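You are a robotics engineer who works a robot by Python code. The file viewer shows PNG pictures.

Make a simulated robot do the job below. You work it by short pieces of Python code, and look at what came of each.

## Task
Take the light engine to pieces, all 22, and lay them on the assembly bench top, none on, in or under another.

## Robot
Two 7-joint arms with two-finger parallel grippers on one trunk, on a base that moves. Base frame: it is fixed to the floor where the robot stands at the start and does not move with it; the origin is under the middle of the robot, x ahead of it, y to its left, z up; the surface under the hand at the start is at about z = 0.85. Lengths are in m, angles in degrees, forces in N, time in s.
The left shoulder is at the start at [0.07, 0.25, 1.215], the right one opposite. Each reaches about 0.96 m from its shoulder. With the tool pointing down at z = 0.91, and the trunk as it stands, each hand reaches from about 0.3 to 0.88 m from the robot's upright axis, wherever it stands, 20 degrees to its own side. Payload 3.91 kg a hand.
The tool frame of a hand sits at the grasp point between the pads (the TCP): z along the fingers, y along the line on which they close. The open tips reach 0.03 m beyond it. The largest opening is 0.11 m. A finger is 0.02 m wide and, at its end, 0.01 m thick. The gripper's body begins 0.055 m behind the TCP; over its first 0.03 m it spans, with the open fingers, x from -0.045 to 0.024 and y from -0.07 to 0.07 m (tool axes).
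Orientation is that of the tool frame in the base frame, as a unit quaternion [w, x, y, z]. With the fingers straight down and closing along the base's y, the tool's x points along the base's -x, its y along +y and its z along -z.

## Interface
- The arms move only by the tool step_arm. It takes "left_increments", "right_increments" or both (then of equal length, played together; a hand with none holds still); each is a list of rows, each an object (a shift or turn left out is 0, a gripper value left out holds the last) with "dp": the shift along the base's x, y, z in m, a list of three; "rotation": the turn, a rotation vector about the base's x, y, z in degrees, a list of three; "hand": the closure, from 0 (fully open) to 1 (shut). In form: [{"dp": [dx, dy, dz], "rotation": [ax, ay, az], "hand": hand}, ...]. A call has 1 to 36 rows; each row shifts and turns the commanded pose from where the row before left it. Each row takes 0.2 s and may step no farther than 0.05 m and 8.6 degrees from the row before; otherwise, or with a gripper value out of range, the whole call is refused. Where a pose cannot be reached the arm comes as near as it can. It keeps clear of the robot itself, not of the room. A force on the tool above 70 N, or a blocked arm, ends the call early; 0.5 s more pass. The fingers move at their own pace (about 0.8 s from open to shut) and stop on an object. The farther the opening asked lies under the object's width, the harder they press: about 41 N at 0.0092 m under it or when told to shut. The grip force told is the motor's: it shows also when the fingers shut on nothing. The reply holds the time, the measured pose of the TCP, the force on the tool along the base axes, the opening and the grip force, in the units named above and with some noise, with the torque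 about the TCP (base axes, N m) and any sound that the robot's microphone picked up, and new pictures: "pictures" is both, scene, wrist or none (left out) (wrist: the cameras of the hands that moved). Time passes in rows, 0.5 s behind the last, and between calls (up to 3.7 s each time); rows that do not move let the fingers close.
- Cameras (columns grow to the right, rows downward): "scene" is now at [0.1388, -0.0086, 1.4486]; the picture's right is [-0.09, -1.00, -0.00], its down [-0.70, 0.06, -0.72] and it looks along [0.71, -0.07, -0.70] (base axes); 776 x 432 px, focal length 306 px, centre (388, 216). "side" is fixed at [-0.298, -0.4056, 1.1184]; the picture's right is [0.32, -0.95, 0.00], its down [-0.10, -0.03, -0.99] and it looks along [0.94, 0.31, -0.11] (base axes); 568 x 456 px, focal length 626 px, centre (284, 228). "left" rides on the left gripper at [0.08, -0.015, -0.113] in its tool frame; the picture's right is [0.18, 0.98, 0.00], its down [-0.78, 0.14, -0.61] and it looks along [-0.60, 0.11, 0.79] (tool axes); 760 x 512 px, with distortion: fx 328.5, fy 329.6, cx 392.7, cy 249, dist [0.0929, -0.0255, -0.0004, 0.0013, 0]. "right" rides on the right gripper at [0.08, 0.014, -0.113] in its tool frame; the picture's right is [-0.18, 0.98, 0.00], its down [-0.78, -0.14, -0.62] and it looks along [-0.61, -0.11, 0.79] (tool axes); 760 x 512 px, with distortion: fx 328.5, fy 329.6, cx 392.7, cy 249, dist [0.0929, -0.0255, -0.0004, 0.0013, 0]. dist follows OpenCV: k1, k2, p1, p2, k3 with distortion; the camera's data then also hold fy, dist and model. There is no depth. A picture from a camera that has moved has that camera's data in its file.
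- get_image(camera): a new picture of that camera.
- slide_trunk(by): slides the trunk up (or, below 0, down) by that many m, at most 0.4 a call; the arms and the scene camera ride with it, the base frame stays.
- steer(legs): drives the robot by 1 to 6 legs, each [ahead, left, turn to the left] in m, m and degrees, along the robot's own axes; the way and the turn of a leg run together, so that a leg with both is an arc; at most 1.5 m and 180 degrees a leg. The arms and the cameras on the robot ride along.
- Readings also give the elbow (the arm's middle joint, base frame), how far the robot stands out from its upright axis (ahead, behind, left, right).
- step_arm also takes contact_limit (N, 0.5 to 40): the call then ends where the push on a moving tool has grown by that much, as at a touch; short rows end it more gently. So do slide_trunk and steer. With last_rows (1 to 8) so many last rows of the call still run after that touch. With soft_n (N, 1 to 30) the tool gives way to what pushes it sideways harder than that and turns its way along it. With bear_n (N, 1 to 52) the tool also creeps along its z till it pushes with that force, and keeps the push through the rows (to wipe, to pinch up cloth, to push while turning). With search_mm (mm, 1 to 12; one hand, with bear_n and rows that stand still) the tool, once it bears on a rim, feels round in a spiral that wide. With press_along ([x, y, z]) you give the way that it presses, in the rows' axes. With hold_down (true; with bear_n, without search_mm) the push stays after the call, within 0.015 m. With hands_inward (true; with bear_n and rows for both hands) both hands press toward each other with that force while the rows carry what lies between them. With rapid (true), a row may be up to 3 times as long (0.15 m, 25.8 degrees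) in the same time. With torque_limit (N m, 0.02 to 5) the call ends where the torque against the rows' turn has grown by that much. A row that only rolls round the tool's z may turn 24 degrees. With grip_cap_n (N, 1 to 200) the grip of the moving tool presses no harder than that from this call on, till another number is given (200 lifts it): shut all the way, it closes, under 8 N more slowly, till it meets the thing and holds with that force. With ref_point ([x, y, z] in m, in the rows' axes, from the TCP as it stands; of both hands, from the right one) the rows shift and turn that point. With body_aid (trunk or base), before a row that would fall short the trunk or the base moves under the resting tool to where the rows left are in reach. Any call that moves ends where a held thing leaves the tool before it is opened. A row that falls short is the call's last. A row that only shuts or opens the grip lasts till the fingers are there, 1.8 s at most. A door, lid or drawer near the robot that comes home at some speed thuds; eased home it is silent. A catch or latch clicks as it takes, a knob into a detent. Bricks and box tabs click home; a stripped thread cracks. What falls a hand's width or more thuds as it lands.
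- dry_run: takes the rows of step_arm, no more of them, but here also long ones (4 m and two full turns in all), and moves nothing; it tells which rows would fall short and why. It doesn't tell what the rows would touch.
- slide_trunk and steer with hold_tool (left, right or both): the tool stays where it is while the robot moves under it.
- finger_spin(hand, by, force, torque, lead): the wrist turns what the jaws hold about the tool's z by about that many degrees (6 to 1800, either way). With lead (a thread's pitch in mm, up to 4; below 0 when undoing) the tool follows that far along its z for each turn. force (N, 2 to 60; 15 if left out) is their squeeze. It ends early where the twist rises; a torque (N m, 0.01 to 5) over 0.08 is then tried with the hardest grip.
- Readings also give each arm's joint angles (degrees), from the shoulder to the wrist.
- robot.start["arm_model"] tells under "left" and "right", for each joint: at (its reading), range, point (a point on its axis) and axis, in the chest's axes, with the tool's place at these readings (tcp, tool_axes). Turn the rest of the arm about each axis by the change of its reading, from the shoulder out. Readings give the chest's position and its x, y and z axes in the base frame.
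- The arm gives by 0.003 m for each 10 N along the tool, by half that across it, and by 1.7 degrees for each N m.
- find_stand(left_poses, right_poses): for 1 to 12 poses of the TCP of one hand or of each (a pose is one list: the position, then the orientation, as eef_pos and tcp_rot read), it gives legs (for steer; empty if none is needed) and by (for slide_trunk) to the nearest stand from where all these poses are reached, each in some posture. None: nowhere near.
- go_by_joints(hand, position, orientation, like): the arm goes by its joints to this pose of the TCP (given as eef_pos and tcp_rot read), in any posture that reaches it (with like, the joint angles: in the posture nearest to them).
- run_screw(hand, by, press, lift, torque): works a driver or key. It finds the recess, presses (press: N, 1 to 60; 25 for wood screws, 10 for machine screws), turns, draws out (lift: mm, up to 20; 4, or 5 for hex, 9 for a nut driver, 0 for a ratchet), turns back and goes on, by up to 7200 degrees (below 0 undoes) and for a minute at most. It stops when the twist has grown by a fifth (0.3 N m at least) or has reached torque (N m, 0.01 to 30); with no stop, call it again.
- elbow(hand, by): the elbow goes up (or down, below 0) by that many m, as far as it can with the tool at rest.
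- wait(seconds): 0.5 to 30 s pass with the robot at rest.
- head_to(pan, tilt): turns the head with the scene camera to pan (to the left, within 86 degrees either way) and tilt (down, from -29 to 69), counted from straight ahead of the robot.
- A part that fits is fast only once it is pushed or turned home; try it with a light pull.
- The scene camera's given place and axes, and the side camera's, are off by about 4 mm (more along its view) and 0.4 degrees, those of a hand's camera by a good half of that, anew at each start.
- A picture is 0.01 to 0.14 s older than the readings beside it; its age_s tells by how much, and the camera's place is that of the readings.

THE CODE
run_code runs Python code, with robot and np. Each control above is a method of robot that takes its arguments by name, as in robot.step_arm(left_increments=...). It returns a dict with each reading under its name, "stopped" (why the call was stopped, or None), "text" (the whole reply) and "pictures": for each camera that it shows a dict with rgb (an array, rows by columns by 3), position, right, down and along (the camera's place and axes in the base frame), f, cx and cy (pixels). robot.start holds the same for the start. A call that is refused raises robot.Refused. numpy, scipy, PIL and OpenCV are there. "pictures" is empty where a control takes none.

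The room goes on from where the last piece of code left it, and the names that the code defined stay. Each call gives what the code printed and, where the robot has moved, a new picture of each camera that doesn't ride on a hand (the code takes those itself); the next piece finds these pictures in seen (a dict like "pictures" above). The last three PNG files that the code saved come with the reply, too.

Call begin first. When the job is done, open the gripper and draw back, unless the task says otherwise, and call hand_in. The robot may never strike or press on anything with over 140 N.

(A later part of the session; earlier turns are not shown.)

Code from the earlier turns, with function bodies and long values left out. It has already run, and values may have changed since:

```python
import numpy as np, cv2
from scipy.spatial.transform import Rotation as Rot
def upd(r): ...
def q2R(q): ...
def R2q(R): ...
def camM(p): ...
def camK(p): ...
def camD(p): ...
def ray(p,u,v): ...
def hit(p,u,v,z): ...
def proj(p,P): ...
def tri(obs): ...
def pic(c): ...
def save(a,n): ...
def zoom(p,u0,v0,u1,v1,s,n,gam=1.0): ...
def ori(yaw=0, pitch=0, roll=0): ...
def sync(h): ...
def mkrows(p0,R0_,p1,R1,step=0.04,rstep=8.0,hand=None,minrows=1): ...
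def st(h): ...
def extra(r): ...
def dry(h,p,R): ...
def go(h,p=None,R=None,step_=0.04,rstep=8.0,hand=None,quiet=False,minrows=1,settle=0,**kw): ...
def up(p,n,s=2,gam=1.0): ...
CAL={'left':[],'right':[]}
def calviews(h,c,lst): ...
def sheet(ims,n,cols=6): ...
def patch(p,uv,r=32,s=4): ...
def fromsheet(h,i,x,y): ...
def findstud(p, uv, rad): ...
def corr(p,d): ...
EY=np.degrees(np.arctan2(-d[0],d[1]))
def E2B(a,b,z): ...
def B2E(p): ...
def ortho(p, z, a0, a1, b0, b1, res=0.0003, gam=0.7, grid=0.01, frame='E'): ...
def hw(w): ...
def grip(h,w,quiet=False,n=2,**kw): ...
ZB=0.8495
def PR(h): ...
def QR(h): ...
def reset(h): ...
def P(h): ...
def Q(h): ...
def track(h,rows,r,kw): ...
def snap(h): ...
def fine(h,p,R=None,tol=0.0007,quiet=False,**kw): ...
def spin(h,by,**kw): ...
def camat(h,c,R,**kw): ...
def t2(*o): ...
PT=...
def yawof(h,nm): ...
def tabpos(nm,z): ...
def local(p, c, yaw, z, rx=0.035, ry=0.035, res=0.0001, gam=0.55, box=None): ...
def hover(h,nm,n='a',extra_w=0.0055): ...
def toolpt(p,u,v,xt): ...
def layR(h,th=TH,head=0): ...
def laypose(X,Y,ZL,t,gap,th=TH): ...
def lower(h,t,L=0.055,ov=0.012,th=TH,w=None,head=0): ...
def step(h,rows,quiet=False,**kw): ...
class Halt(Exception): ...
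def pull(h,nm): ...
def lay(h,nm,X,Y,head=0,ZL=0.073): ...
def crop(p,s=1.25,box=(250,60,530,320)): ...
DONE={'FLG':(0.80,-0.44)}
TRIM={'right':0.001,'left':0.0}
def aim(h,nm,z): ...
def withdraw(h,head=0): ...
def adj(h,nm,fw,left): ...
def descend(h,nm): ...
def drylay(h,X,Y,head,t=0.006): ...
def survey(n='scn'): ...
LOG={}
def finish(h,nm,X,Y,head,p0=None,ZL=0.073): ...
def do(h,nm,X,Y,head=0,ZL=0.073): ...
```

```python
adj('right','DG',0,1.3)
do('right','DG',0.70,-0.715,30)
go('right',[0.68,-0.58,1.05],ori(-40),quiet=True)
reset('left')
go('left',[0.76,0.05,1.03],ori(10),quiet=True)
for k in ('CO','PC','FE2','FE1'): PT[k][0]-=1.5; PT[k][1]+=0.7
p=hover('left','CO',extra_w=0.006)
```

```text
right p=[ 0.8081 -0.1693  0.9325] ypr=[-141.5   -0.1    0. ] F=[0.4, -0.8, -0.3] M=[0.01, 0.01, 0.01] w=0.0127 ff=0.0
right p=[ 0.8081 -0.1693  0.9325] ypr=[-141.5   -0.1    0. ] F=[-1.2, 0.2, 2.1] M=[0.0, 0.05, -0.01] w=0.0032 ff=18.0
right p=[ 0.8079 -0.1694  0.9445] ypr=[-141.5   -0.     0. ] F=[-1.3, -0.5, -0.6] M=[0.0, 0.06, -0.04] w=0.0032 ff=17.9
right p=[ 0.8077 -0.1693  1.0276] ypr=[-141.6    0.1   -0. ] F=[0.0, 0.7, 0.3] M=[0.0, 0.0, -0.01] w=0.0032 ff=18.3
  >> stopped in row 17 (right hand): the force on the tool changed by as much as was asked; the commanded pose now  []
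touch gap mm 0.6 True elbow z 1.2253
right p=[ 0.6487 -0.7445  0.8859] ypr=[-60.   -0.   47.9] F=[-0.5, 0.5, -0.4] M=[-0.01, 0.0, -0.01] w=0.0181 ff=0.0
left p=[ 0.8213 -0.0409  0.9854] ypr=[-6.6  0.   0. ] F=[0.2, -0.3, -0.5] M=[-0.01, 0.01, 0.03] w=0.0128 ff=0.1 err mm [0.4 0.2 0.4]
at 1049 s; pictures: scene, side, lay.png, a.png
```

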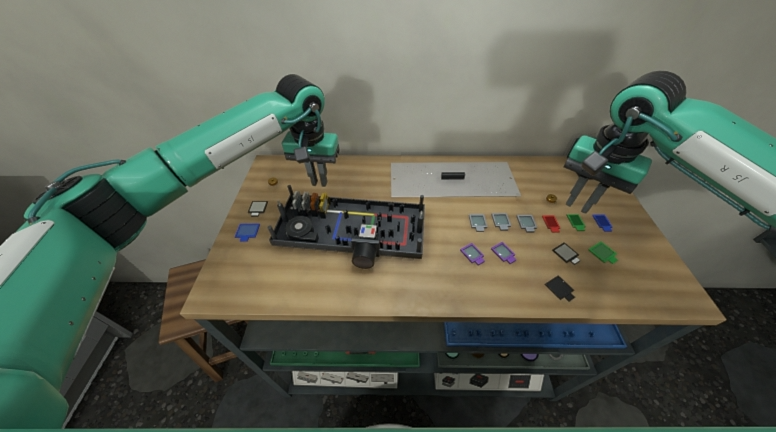

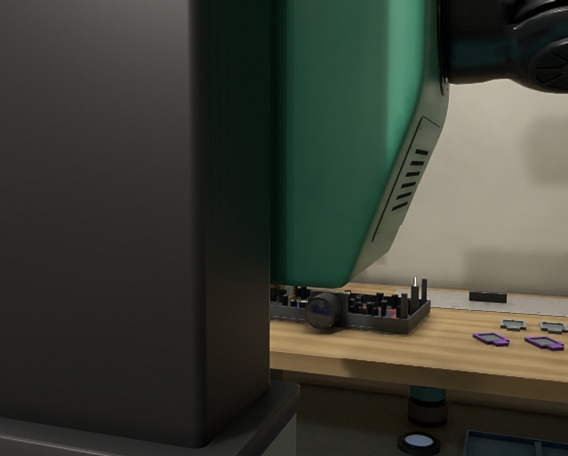

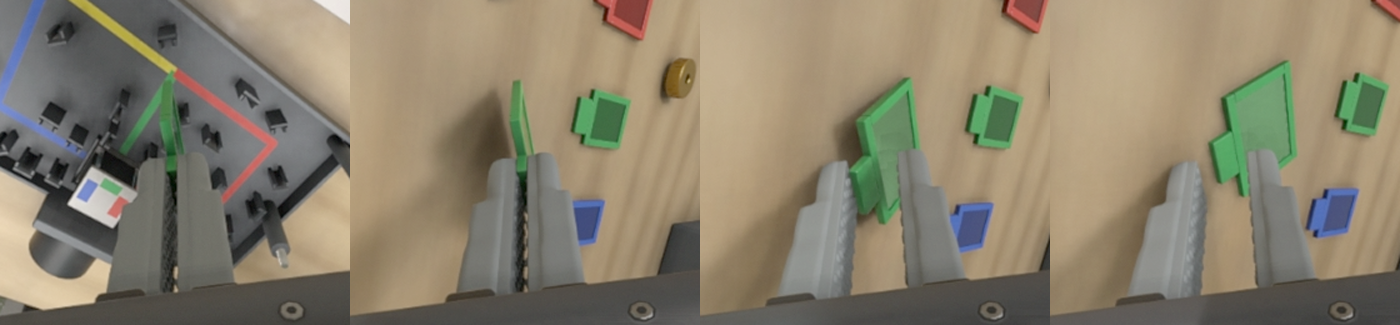

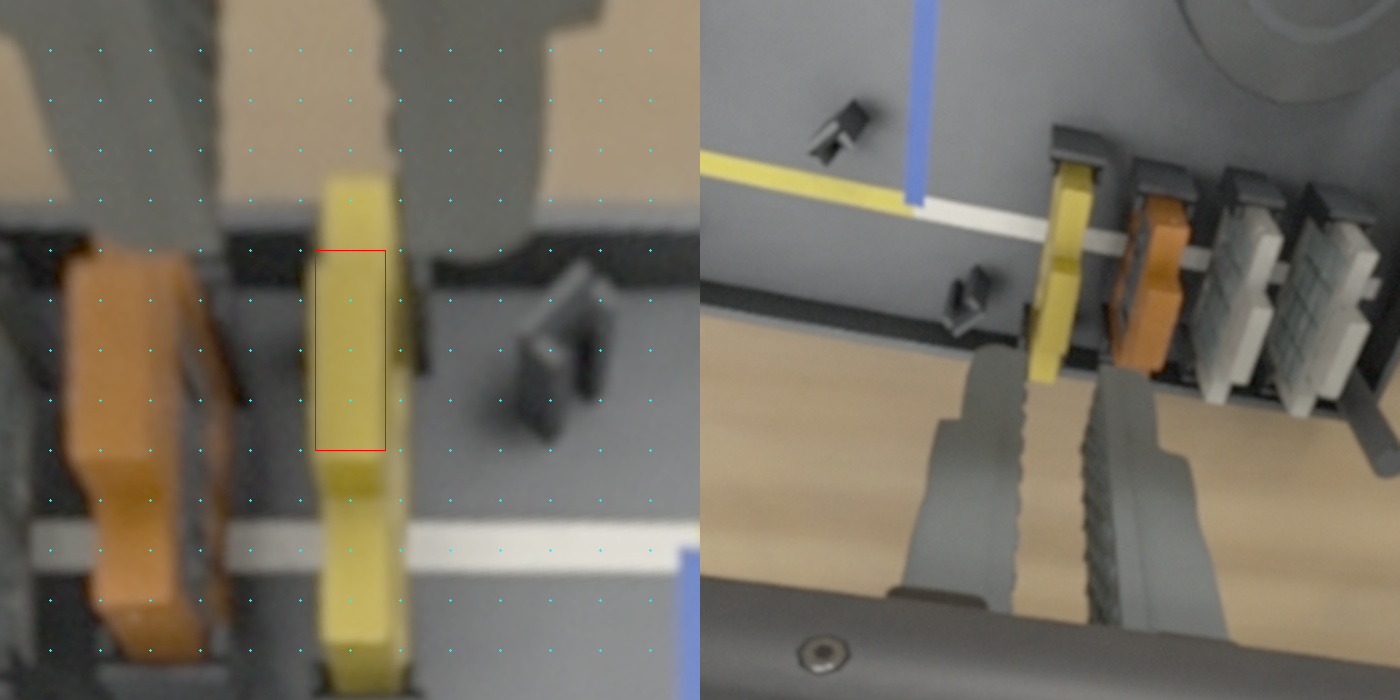

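```python
adj('left','CO',-1.0,0.5); adj('left','PC',-1.0,1.0); adj('left','FE2',-1.0,1.0); adj('left','FE1',-1.0,1.0)
do('left','CO',0.655,-0.06,-30)
p=hover('left','PC',extra_w=0.006)
```

```text
left p=[ 0.8198 -0.0407  0.9325] ypr=[-6.6  0.   0. ] F=[0.1, 0.3, -0.2] M=[0.02, 0.0, 0.02] w=0.0128 ff=0.0
left p=[ 0.8198 -0.0407  0.9325] ypr=[-6.6  0.   0. ] F=[0.7, 0.6, 0.2] M=[0.02, -0.03, 0.01] w=0.0062 ff=13.0
left p=[ 0.8199 -0.0406  0.9447] ypr=[-6.6  0.   0.1] F=[-0.6, 0.1, 0.1] M=[0.02, 0.0, 0.0] w=0.0062 ff=12.6
left p=[ 0.8202 -0.0407  1.028 ] ypr=[-6.5  0.1  0.1] F=[0.7, -0.1, 0.3] M=[0.02, 0.04, -0.03] w=0.0062 ff=12.4
  >> stopped in row 15 (left hand): the force on the tool changed by as much as was asked; the commanded pose now l []
touch gap mm 0.6 True elbow z 1.0596
left p=[ 0.6038 -0.0307  0.8864] ypr=[ 59.8   0.1 -48. ] F=[-0.6, -0.2, -1.0] M=[-0.02, 0.01, 0.02] w=0.0213 ff=0.4
left p=[ 0.8226 -0.017   0.9849] ypr=[-6.6 -0.  -0.1] F=[0.6, -0.4, 0.6] M=[-0.01, -0.01, -0.02] w=0.0138 ff=0.1 err mm [-0.1 -0.3 -0.1]
at 1089 s; pictures: scene, side, lay.png, a.png
```

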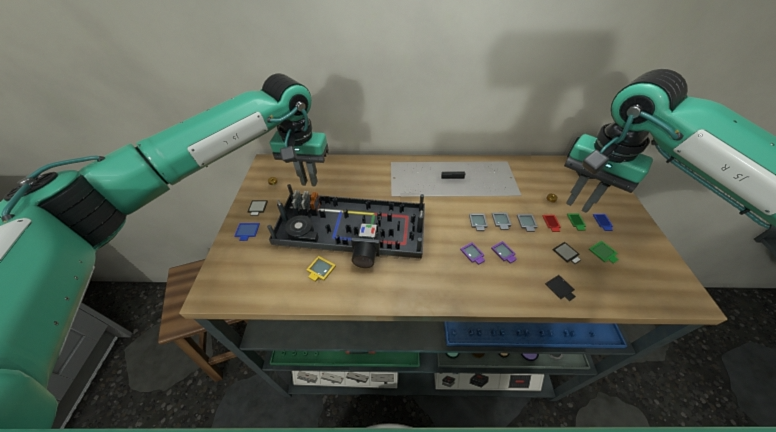

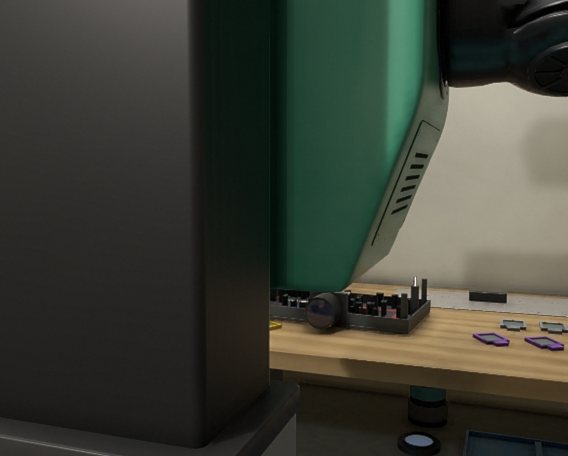

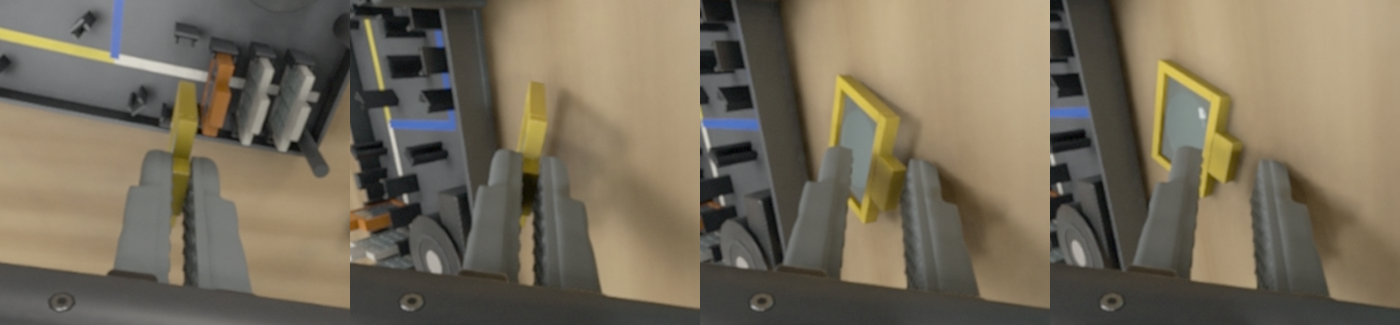

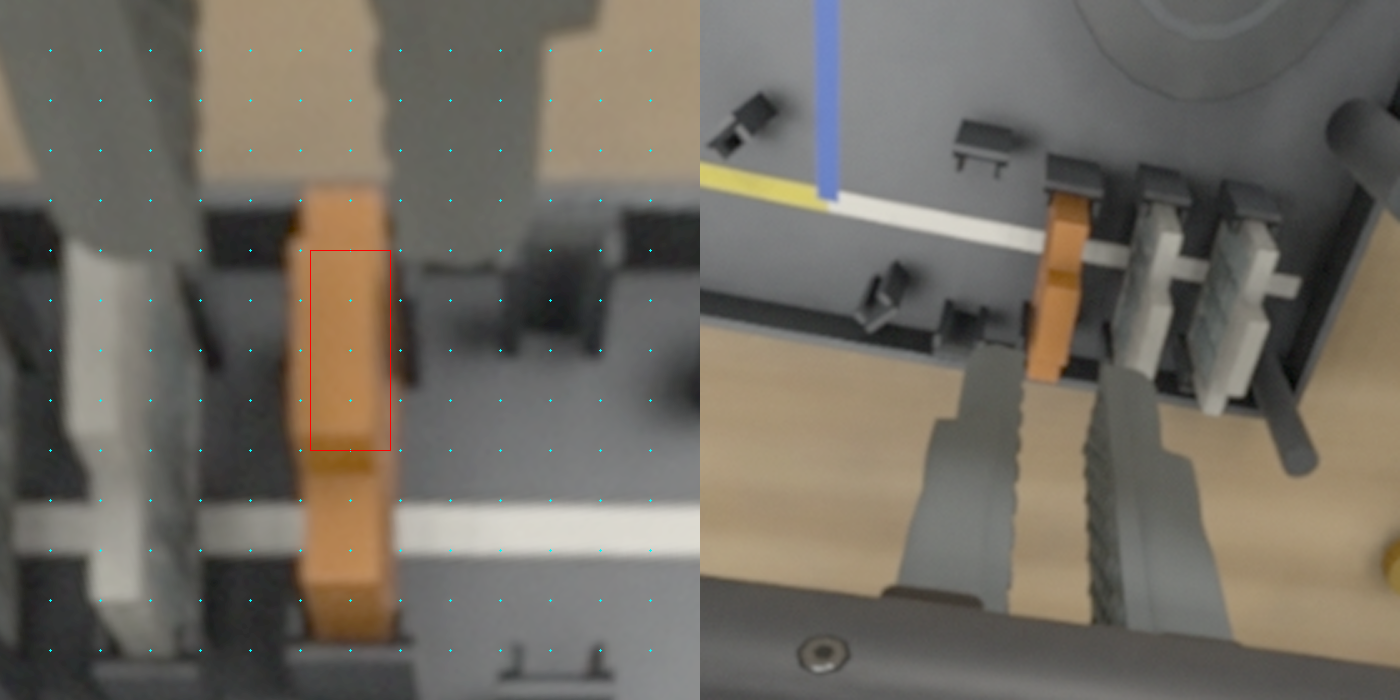

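```python
MOUNT={}
for h in CAL:
    ts=[p['R'].inv().apply(p['position']-p['tcp']) for p in CAL[h]]
    Rs=Rot.from_matrix([p['R'].inv().as_matrix()@camM(p).T for p in CAL[h]])
    MOUNT[h]=(np.median(ts,0),Rs.mean()); print(h,np.median(ts,0),np.std(ts,0),np.degrees((Rs*Rs.mean().inv()).magnitude()).round(2))
def snap(h):
    p=dict(pic(h)); p['tcp']=P(h); p['R']=Q(h); p['h']=h
    p['position']=P(h)+Q(h).apply(MOUNT[h][0]); p['right'],p['down'],p['along']=(Q(h)*MOUNT[h][1]).as_matrix().T
    return p
p=hover('left','PC',extra_w=0.006)
```

```text
left [ 0.0812 -0.0137 -0.1139] [0.0009 0.0008 0.001 ] [0.19 0.15 0.17 0.15 0.15 0.15 0.14 0.15 0.14 0.13 0.12 0.15 0.08 0.12 0.02 0.27]
right [ 0.0801  0.0161 -0.114 ] [0.0008 0.001  0.0008] [0.19 0.18 0.1  0.16 0.14 0.08 0.12 0.08 0.12 0.11 0.1  0.1 ]
left p=[ 0.8223 -0.017   0.9849] ypr=[-6.6 -0.  -0.1] F=[0.7, 0.4, 0.4] M=[0.01, -0.04, 0.0] w=0.0138 ff=0.1 err mm [-0.4 -0.4 -0.1]
at 1091 s; pictures: scene, side, a.png
```

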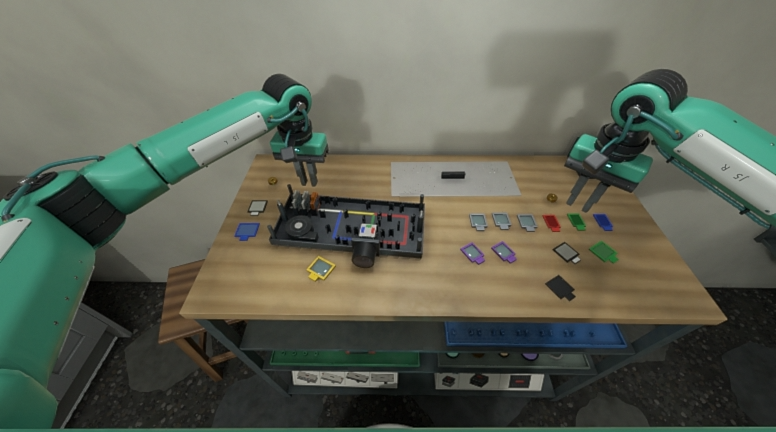

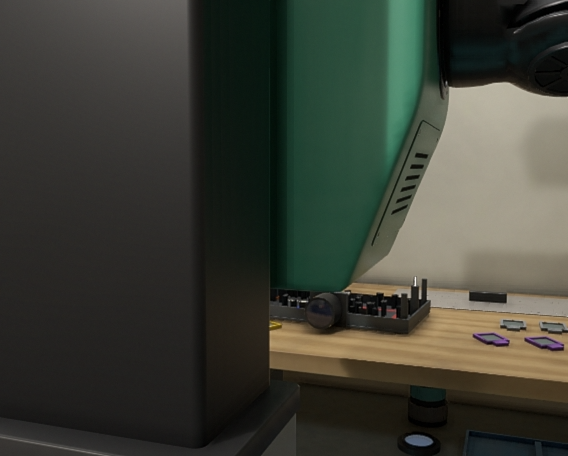

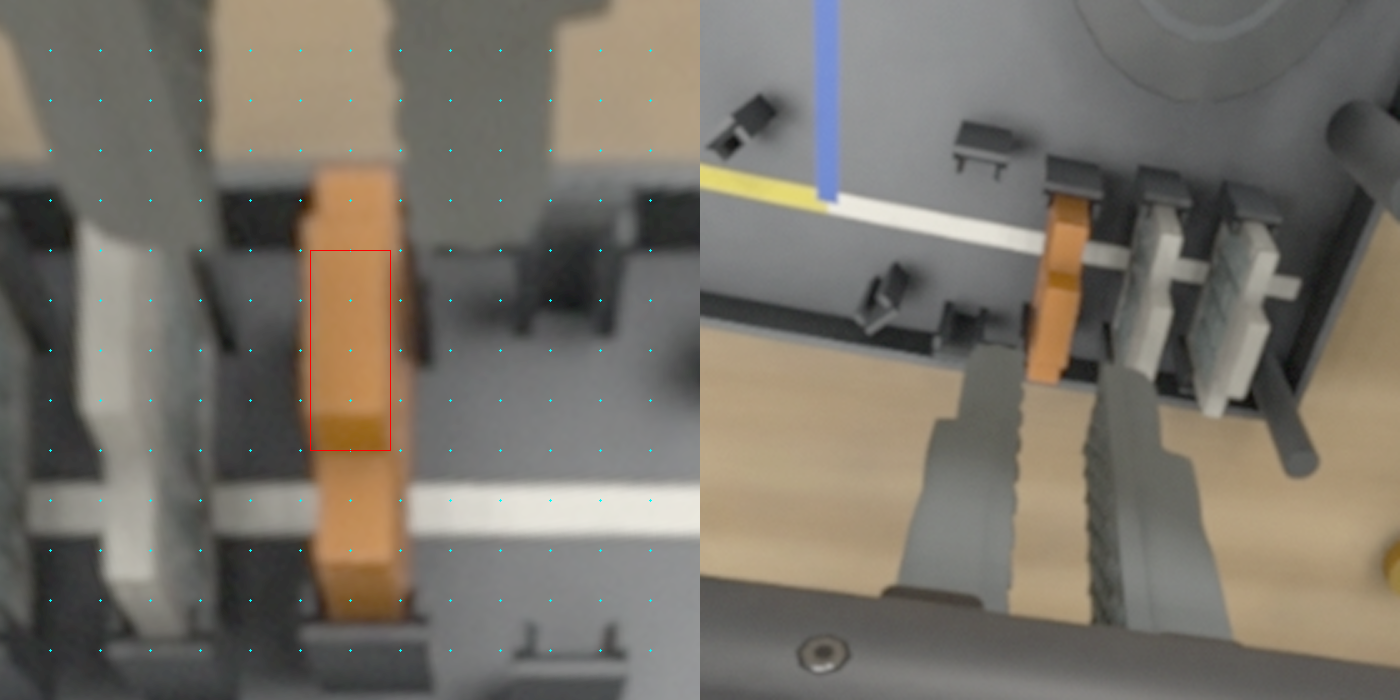

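```python
for k in ('PC','FE2','FE1'): adj('left',k,2.0,0.4)
do('left','PC',0.66,0.015,-30)
p=hover('left','FE2',extra_w=0.007)
```

```text
left p=[ 0.8243 -0.0164  0.9324] ypr=[-6.6 -0.  -0.1] F=[-0.5, 0.1, -0.4] M=[-0.01, 0.0, 0.03] w=0.0138 ff=0.1
left p=[ 0.8243 -0.0164  0.9324] ypr=[-6.6 -0.  -0.1] F=[0.6, 0.6, 0.1] M=[0.01, 0.0, 0.02] w=0.0072 ff=31.7
left p=[ 0.8238 -0.0166  0.9447] ypr=[-6.6  0.   0. ] F=[0.1, -0.4, 0.3] M=[0.01, -0.01, -0.02] w=0.0066 ff=32.0
left p=[ 0.8239 -0.0169  1.0274] ypr=[-6.6  0.1  0.1] F=[-0.2, 0.3, -0.9] M=[-0.01, 0.03, 0.01] w=0.0066 ff=31.8
  >> stopped in row 16 (left hand): the force on the tool changed by as much as was asked; the commanded pose now l []
touch gap mm 1.3 True elbow z 1.11
left p=[0.6098 0.0433 0.8879] ypr=[ 60.2   0.1 -48.2] F=[0.5, -0.9, 0.6] M=[-0.01, -0.01, -0.03] w=0.0219 ff=0.0
left p=[0.8275 0.007  0.9851] ypr=[-6.6  0.1 -0. ] F=[0.1, -0.1, -0.4] M=[-0.02, -0.02, -0.02] w=0.012 ff=0.0 err mm [ 0.  -0.4  0.1]
at 1130 s; pictures: scene, side, lay.png, a.png
```

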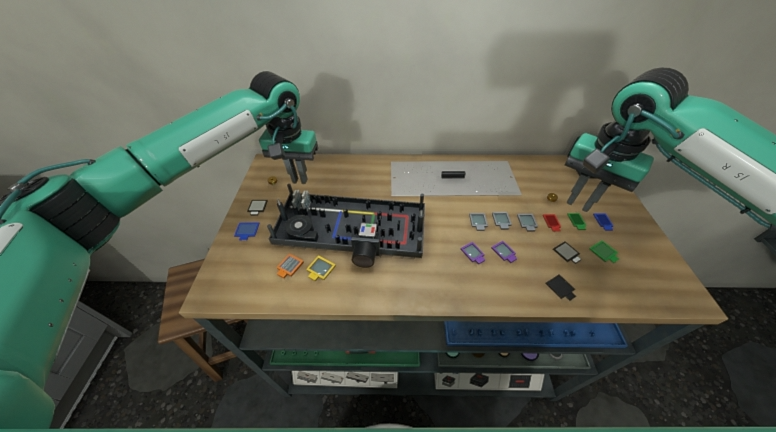

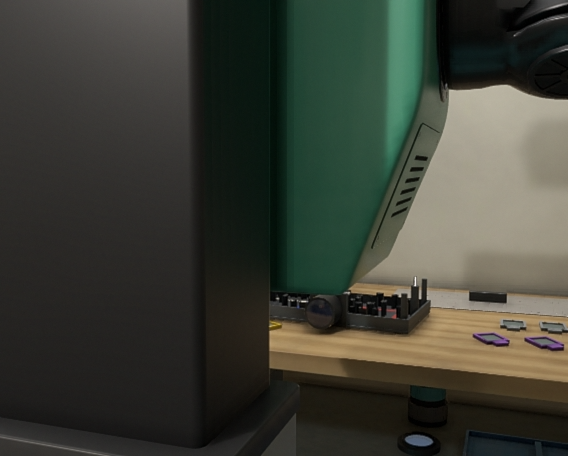

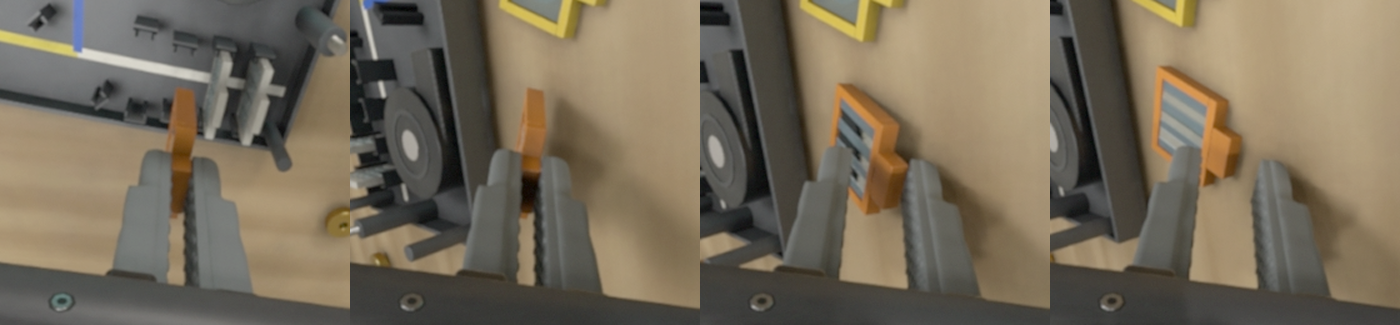

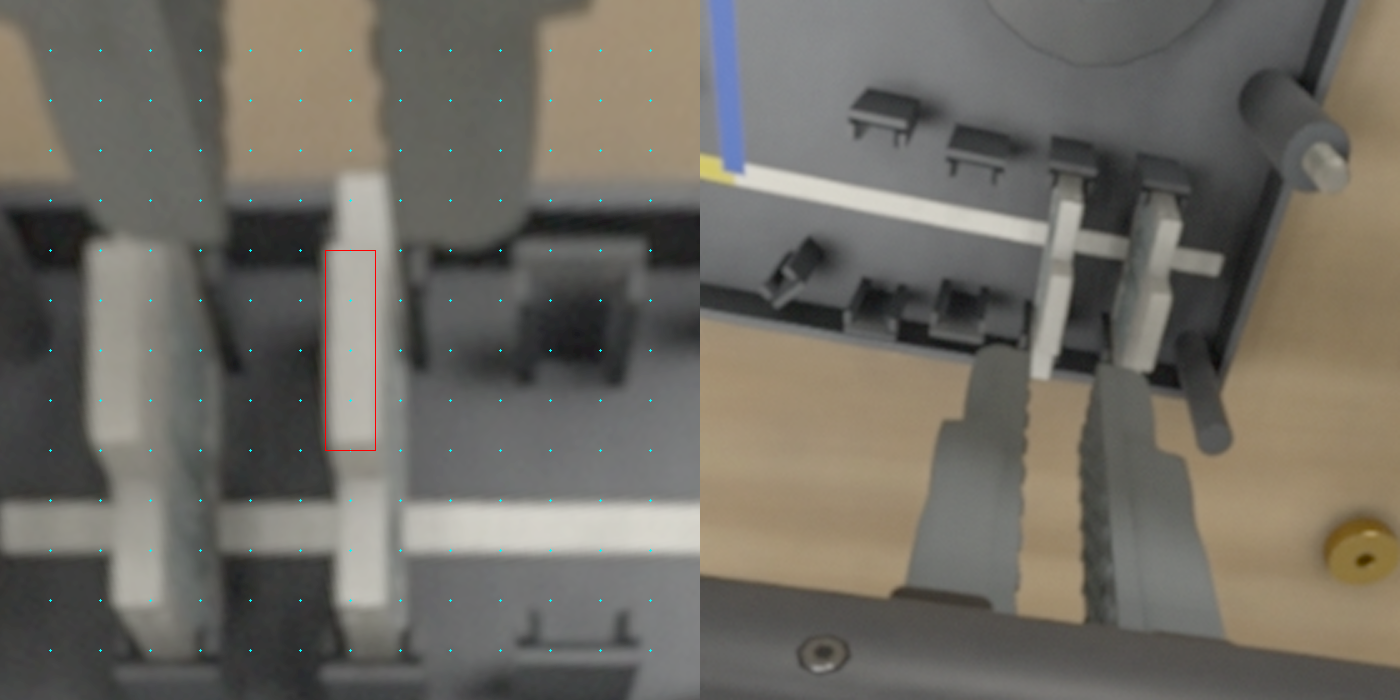

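```python
do('left','FE2',0.66,0.088,-30)
p=hover('left','FE1',extra_w=0.006)
```

```text
left p=[0.8272 0.0072 0.9326] ypr=[-6.7 -0.   0. ] F=[1.2, 0.3, -0.9] M=[0.02, 0.03, -0.01] w=0.012 ff=0.1
left p=[0.8272 0.0072 0.9326] ypr=[-6.7 -0.   0. ] F=[0.5, -0.2, 0.3] M=[0.01, 0.0, 0.01] w=0.0041 ff=16.5
left p=[0.8273 0.0072 0.9445] ypr=[-6.6 -0.   0.1] F=[-0.2, 0.0, -0.7] M=[-0.07, 0.02, -0.01] w=0.0041 ff=16.3
left p=[0.827  0.0071 1.0279] ypr=[-6.6 -0.   0.1] F=[0.7, -0.7, 0.6] M=[0.0, 0.01, -0.02] w=0.0041 ff=16.4
  >> stopped in row 15 (left hand): the force on the tool changed by as much as was asked; the commanded pose now l []
touch gap mm 1.4 True elbow z 1.1656
left p=[0.6097 0.1176 0.8858] ypr=[ 60.1  -0.  -48.2] F=[0.9, -0.7, 0.2] M=[0.0, 0.02, -0.01] w=0.0193 ff=0.1
left p=[0.8296 0.0312 0.9849] ypr=[-6.6  0.   0. ] F=[-0.2, 0.1, 0.1] M=[-0.02, -0.01, -0.01] w=0.0109 ff=0.1 err mm [-0.6 -0.  -0.1]
at 1170 s; pictures: scene, side, lay.png, a.png
```

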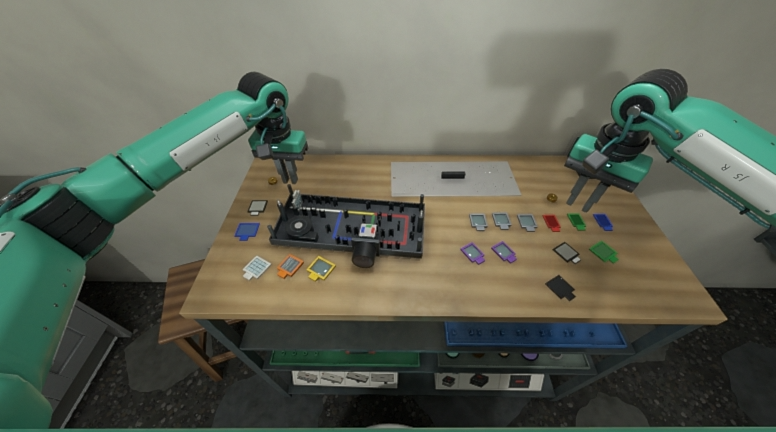

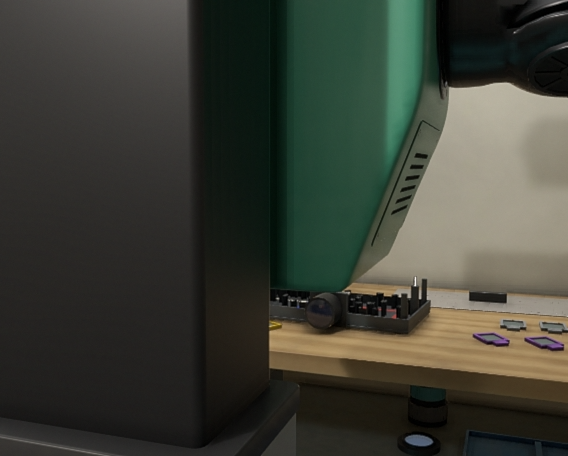

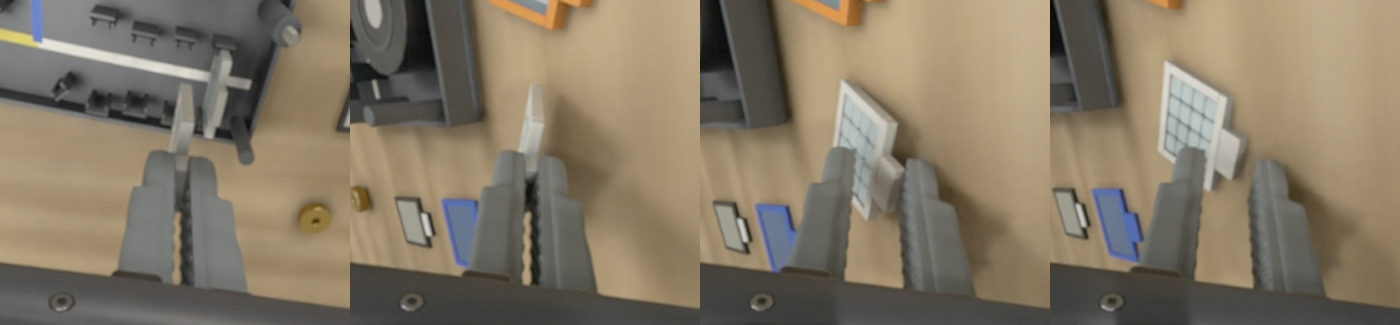

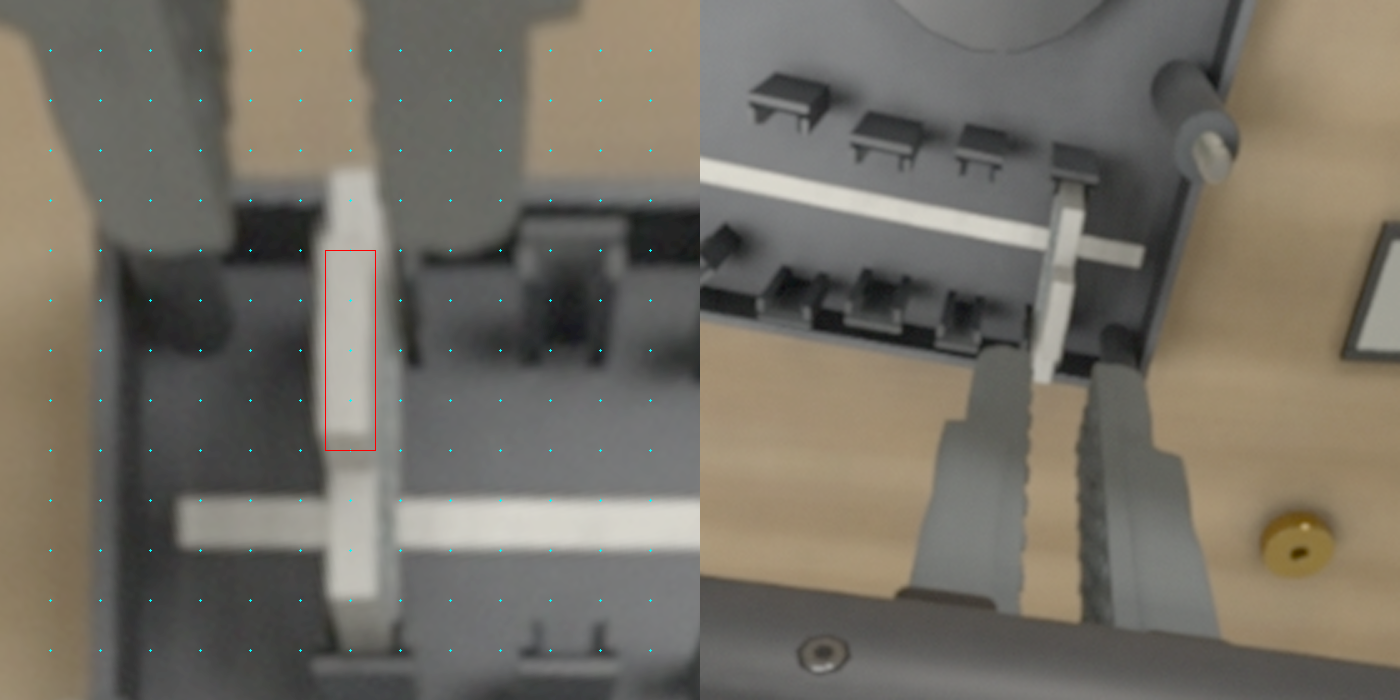

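```python
adj('left','FE1',0,0.65)
for X,Y,hd in [(0.635,-0.28,-45),(0.63,-0.29,-60),(0.645,-0.27,-30),(0.665,0.155,-30)]: print(X,Y,hd,drylay('left',X,Y,hd))
s=survey()
```

```text
0.635 -0.28 -45 left hand would fall short: row 19 (row 19: joint 5 at its end (1 is at the shoulder); short by 0.014 m and 0.0 degrees; another p
0.63 -0.29 -60 every row is in reach
0.645 -0.27 -30 left hand would fall short: row 18, 19 (row 18: joint 5 at its end (1 is at the shoulder); short by 0.017 m and 0.0 degrees; anoth
0.665 0.155 -30 every row is in reach
at 1170 s; pictures: scene, side, scn.png
```

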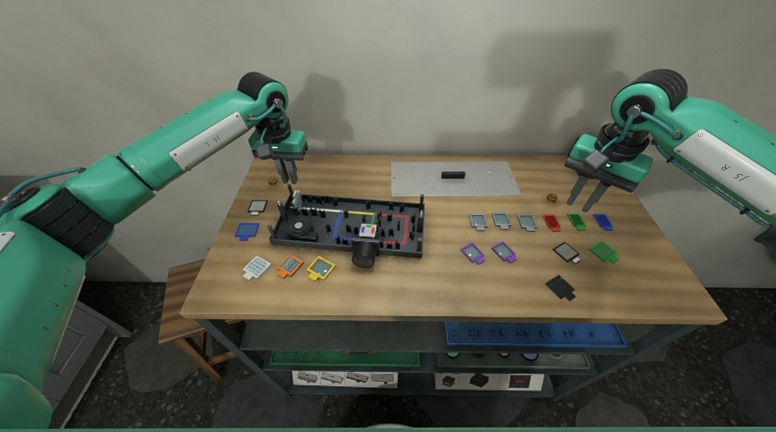

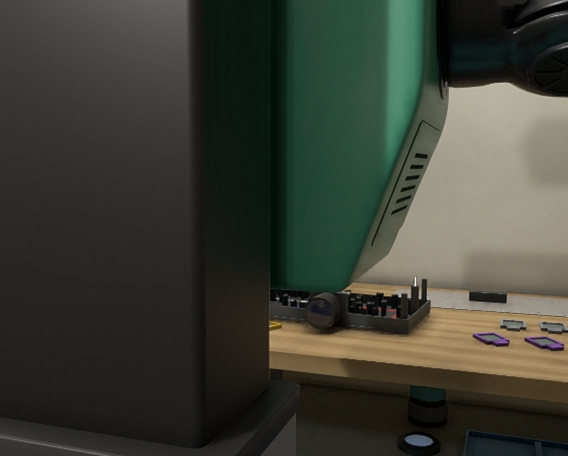

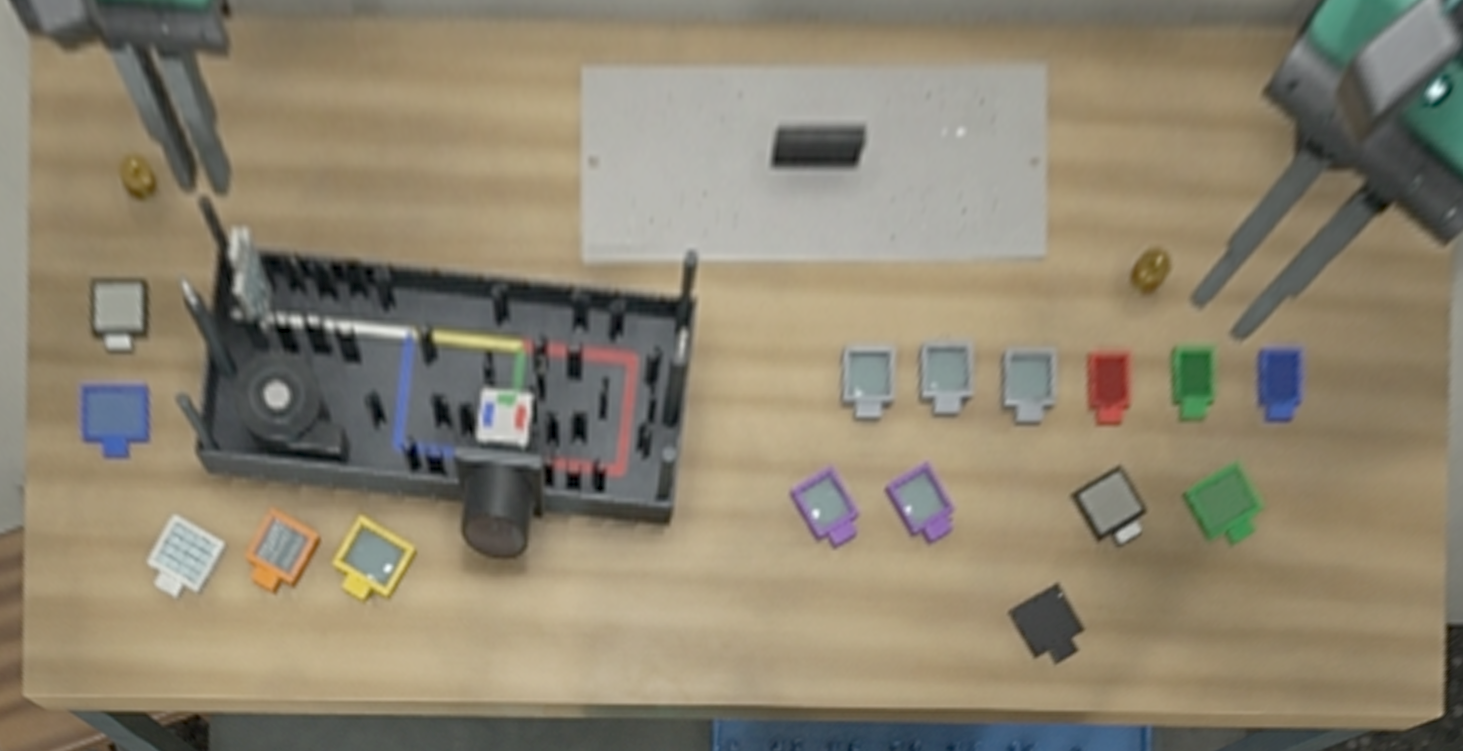

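```python
print(drylay('left',0.635,-0.30,-65))
do('left','FE1',0.635,-0.30,-65)
go('left',[0.62,-0.05,1.06],ori(30),quiet=True)
go('left',[0.66,0.20,1.06],ori(20),quiet=True)
reset('right')
PT['PR']=[-43.5,-51.5,0,36]
p=hover('right','PR',extra_w=0.014)
save(local(p,tabpos('PR',0),EY,0.901,0.05,0.05,0.00014,box=(0.018,0.018)),'b')
```

```text
every row is in reach
left p=[0.8297 0.0313 0.9329] ypr=[-6.6  0.   0. ] F=[0.3, 0.0, -0.8] M=[-0.03, 0.0, 0.0] w=0.0109 ff=0.0
left p=[0.8297 0.0313 0.9329] ypr=[-6.6  0.   0. ] F=[-0.2, -0.7, -0.3] M=[-0.08, 0.0, 0.0] w=0.0039 ff=17.4
left p=[0.8299 0.0313 0.9453] ypr=[-6.6  0.1 -0. ] F=[0.8, -1.0, -0.3] M=[-0.08, -0.01, -0.03] w=0.0039 ff=18.0
left p=[0.8297 0.0309 1.0282] ypr=[-6.7  0.1  0. ] F=[-0.5, 0.8, 0.3] M=[-0.02, -0.03, -0.03] w=0.0039 ff=17.5
  >> stopped in row 16 (left hand): the force on the tool changed by as much as was asked; the commanded pose now l []
touch gap mm 1.3 True elbow z 1.0155
left p=[ 0.6101 -0.245   0.8865] ypr=[ 25.1   0.3 -47.9] F=[-0.1, -0.9, 1.1] M=[0.01, 0.0, -0.01] w=0.0193 ff=0.1
  pose jump [ 1.5  4.3 -1.2]
right p=[ 0.72   -0.1597  0.9848] ypr=[-6.5  0.   0.1] F=[-0.5, 0.4, -0.1] M=[-0.02, -0.02, -0.02] w=0.0502 ff=0.0 err mm [-0.2 -0.7 -0.2]
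at 1214 s; pictures: scene, side, lay.png, a.png, b.png
```

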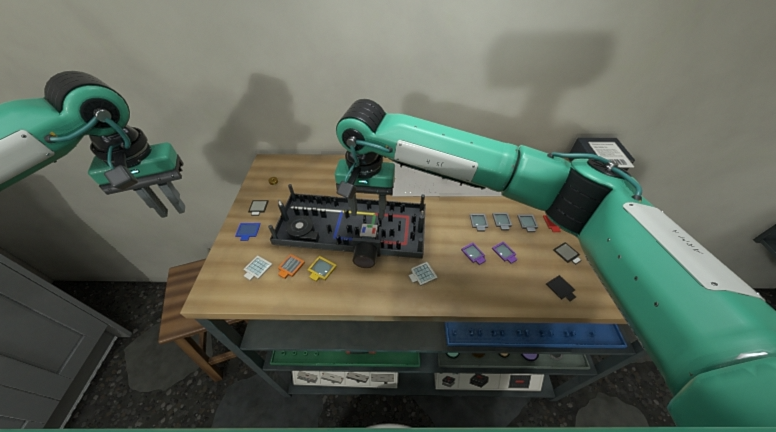

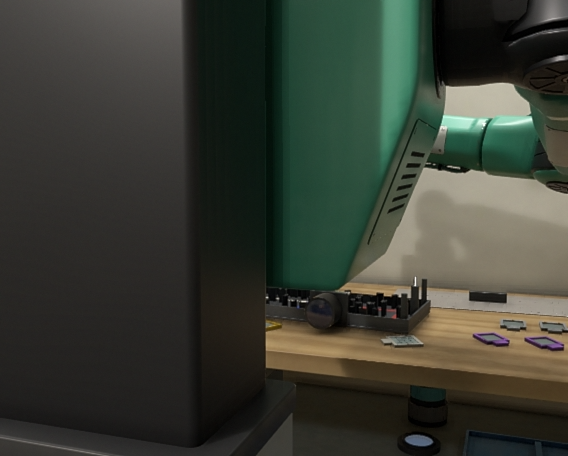

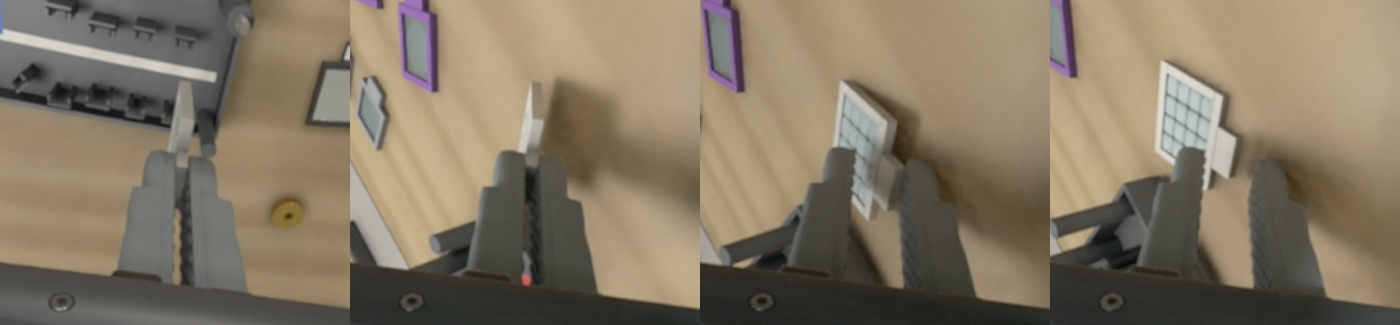

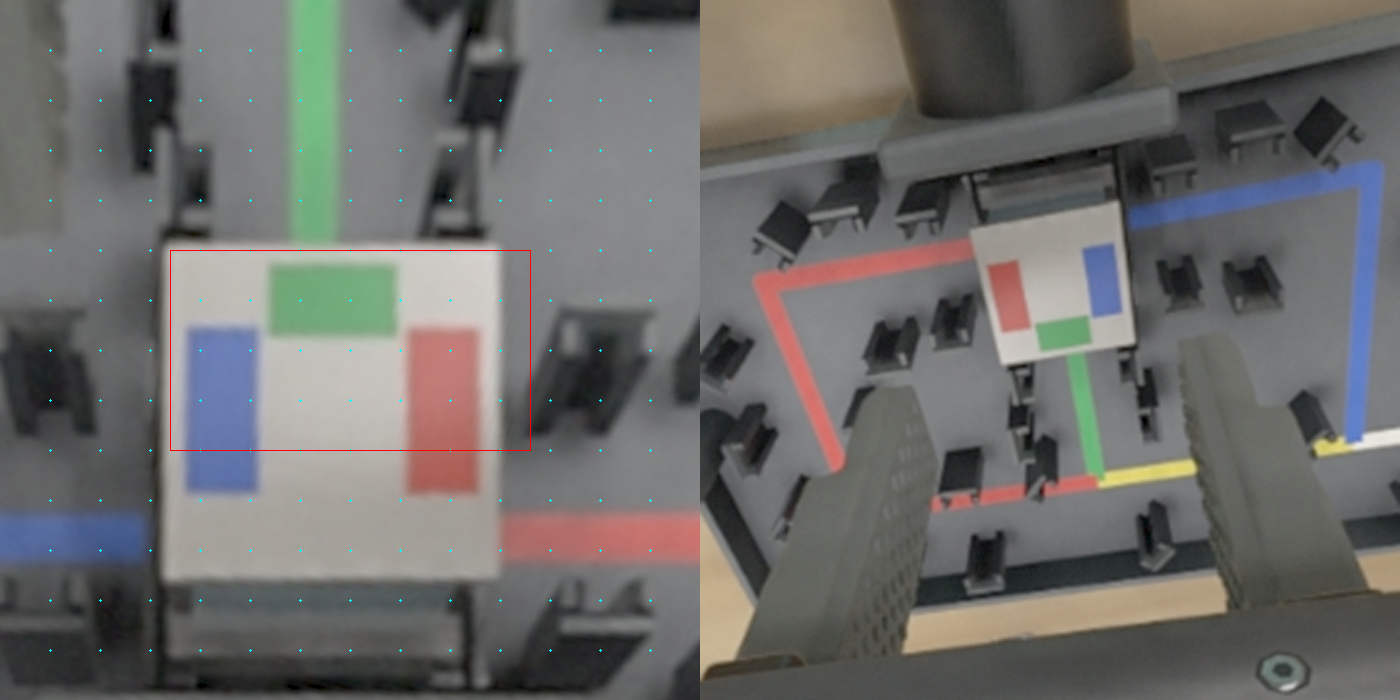

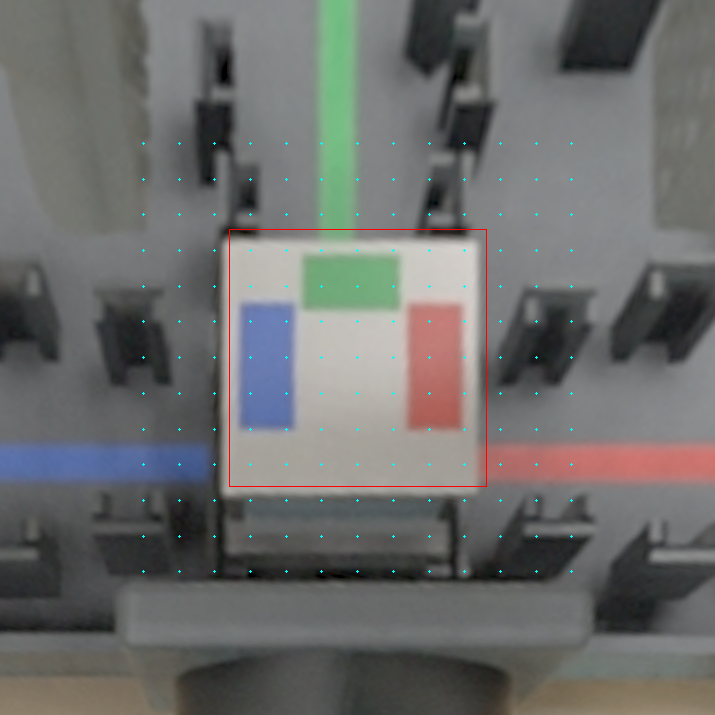

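```python
adj('right','PR',-1.5,1.1)
y=yawof('right','PR')
fine('right',aim('right','PR',0.945),ori(y),step_=0.01,quiet=True)
r=go('right',aim('right','PR',0.918),ori(y),step_=0.0015,contact_limit=2.5)
if not r['stopped']:
    step('right',[{'hand':1.0},{},{},{},{}],grip_cap_n=20)
    up(snap('right'),'a',2,0.6)
    p0=P('right')
    r=go('right',p0+[0,0,0.012],step_=0.001,contact_limit=6,settle=3)
up(snap('right'),'b',2,0.6)
```

```text
right p=[ 0.7186 -0.1587  0.918 ] ypr=[-6.6  0.   0. ] F=[0.9, -0.4, 0.2] M=[0.01, 0.02, 0.0] w=0.0502 ff=0.1
right p=[ 0.7186 -0.1587  0.918 ] ypr=[-6.6  0.   0. ] F=[-0.5, 1.8, 0.5] M=[0.12, -0.03, -0.01] w=0.0357 ff=18.9
right p=[ 0.7185 -0.1592  0.9302] ypr=[-6.6  0.  -0. ] F=[0.9, 0.5, -1.3] M=[0.04, -0.03, 0.02] w=0.0357 ff=18.7
at 1224 s; pictures: scene, side, a.png, b.png
```

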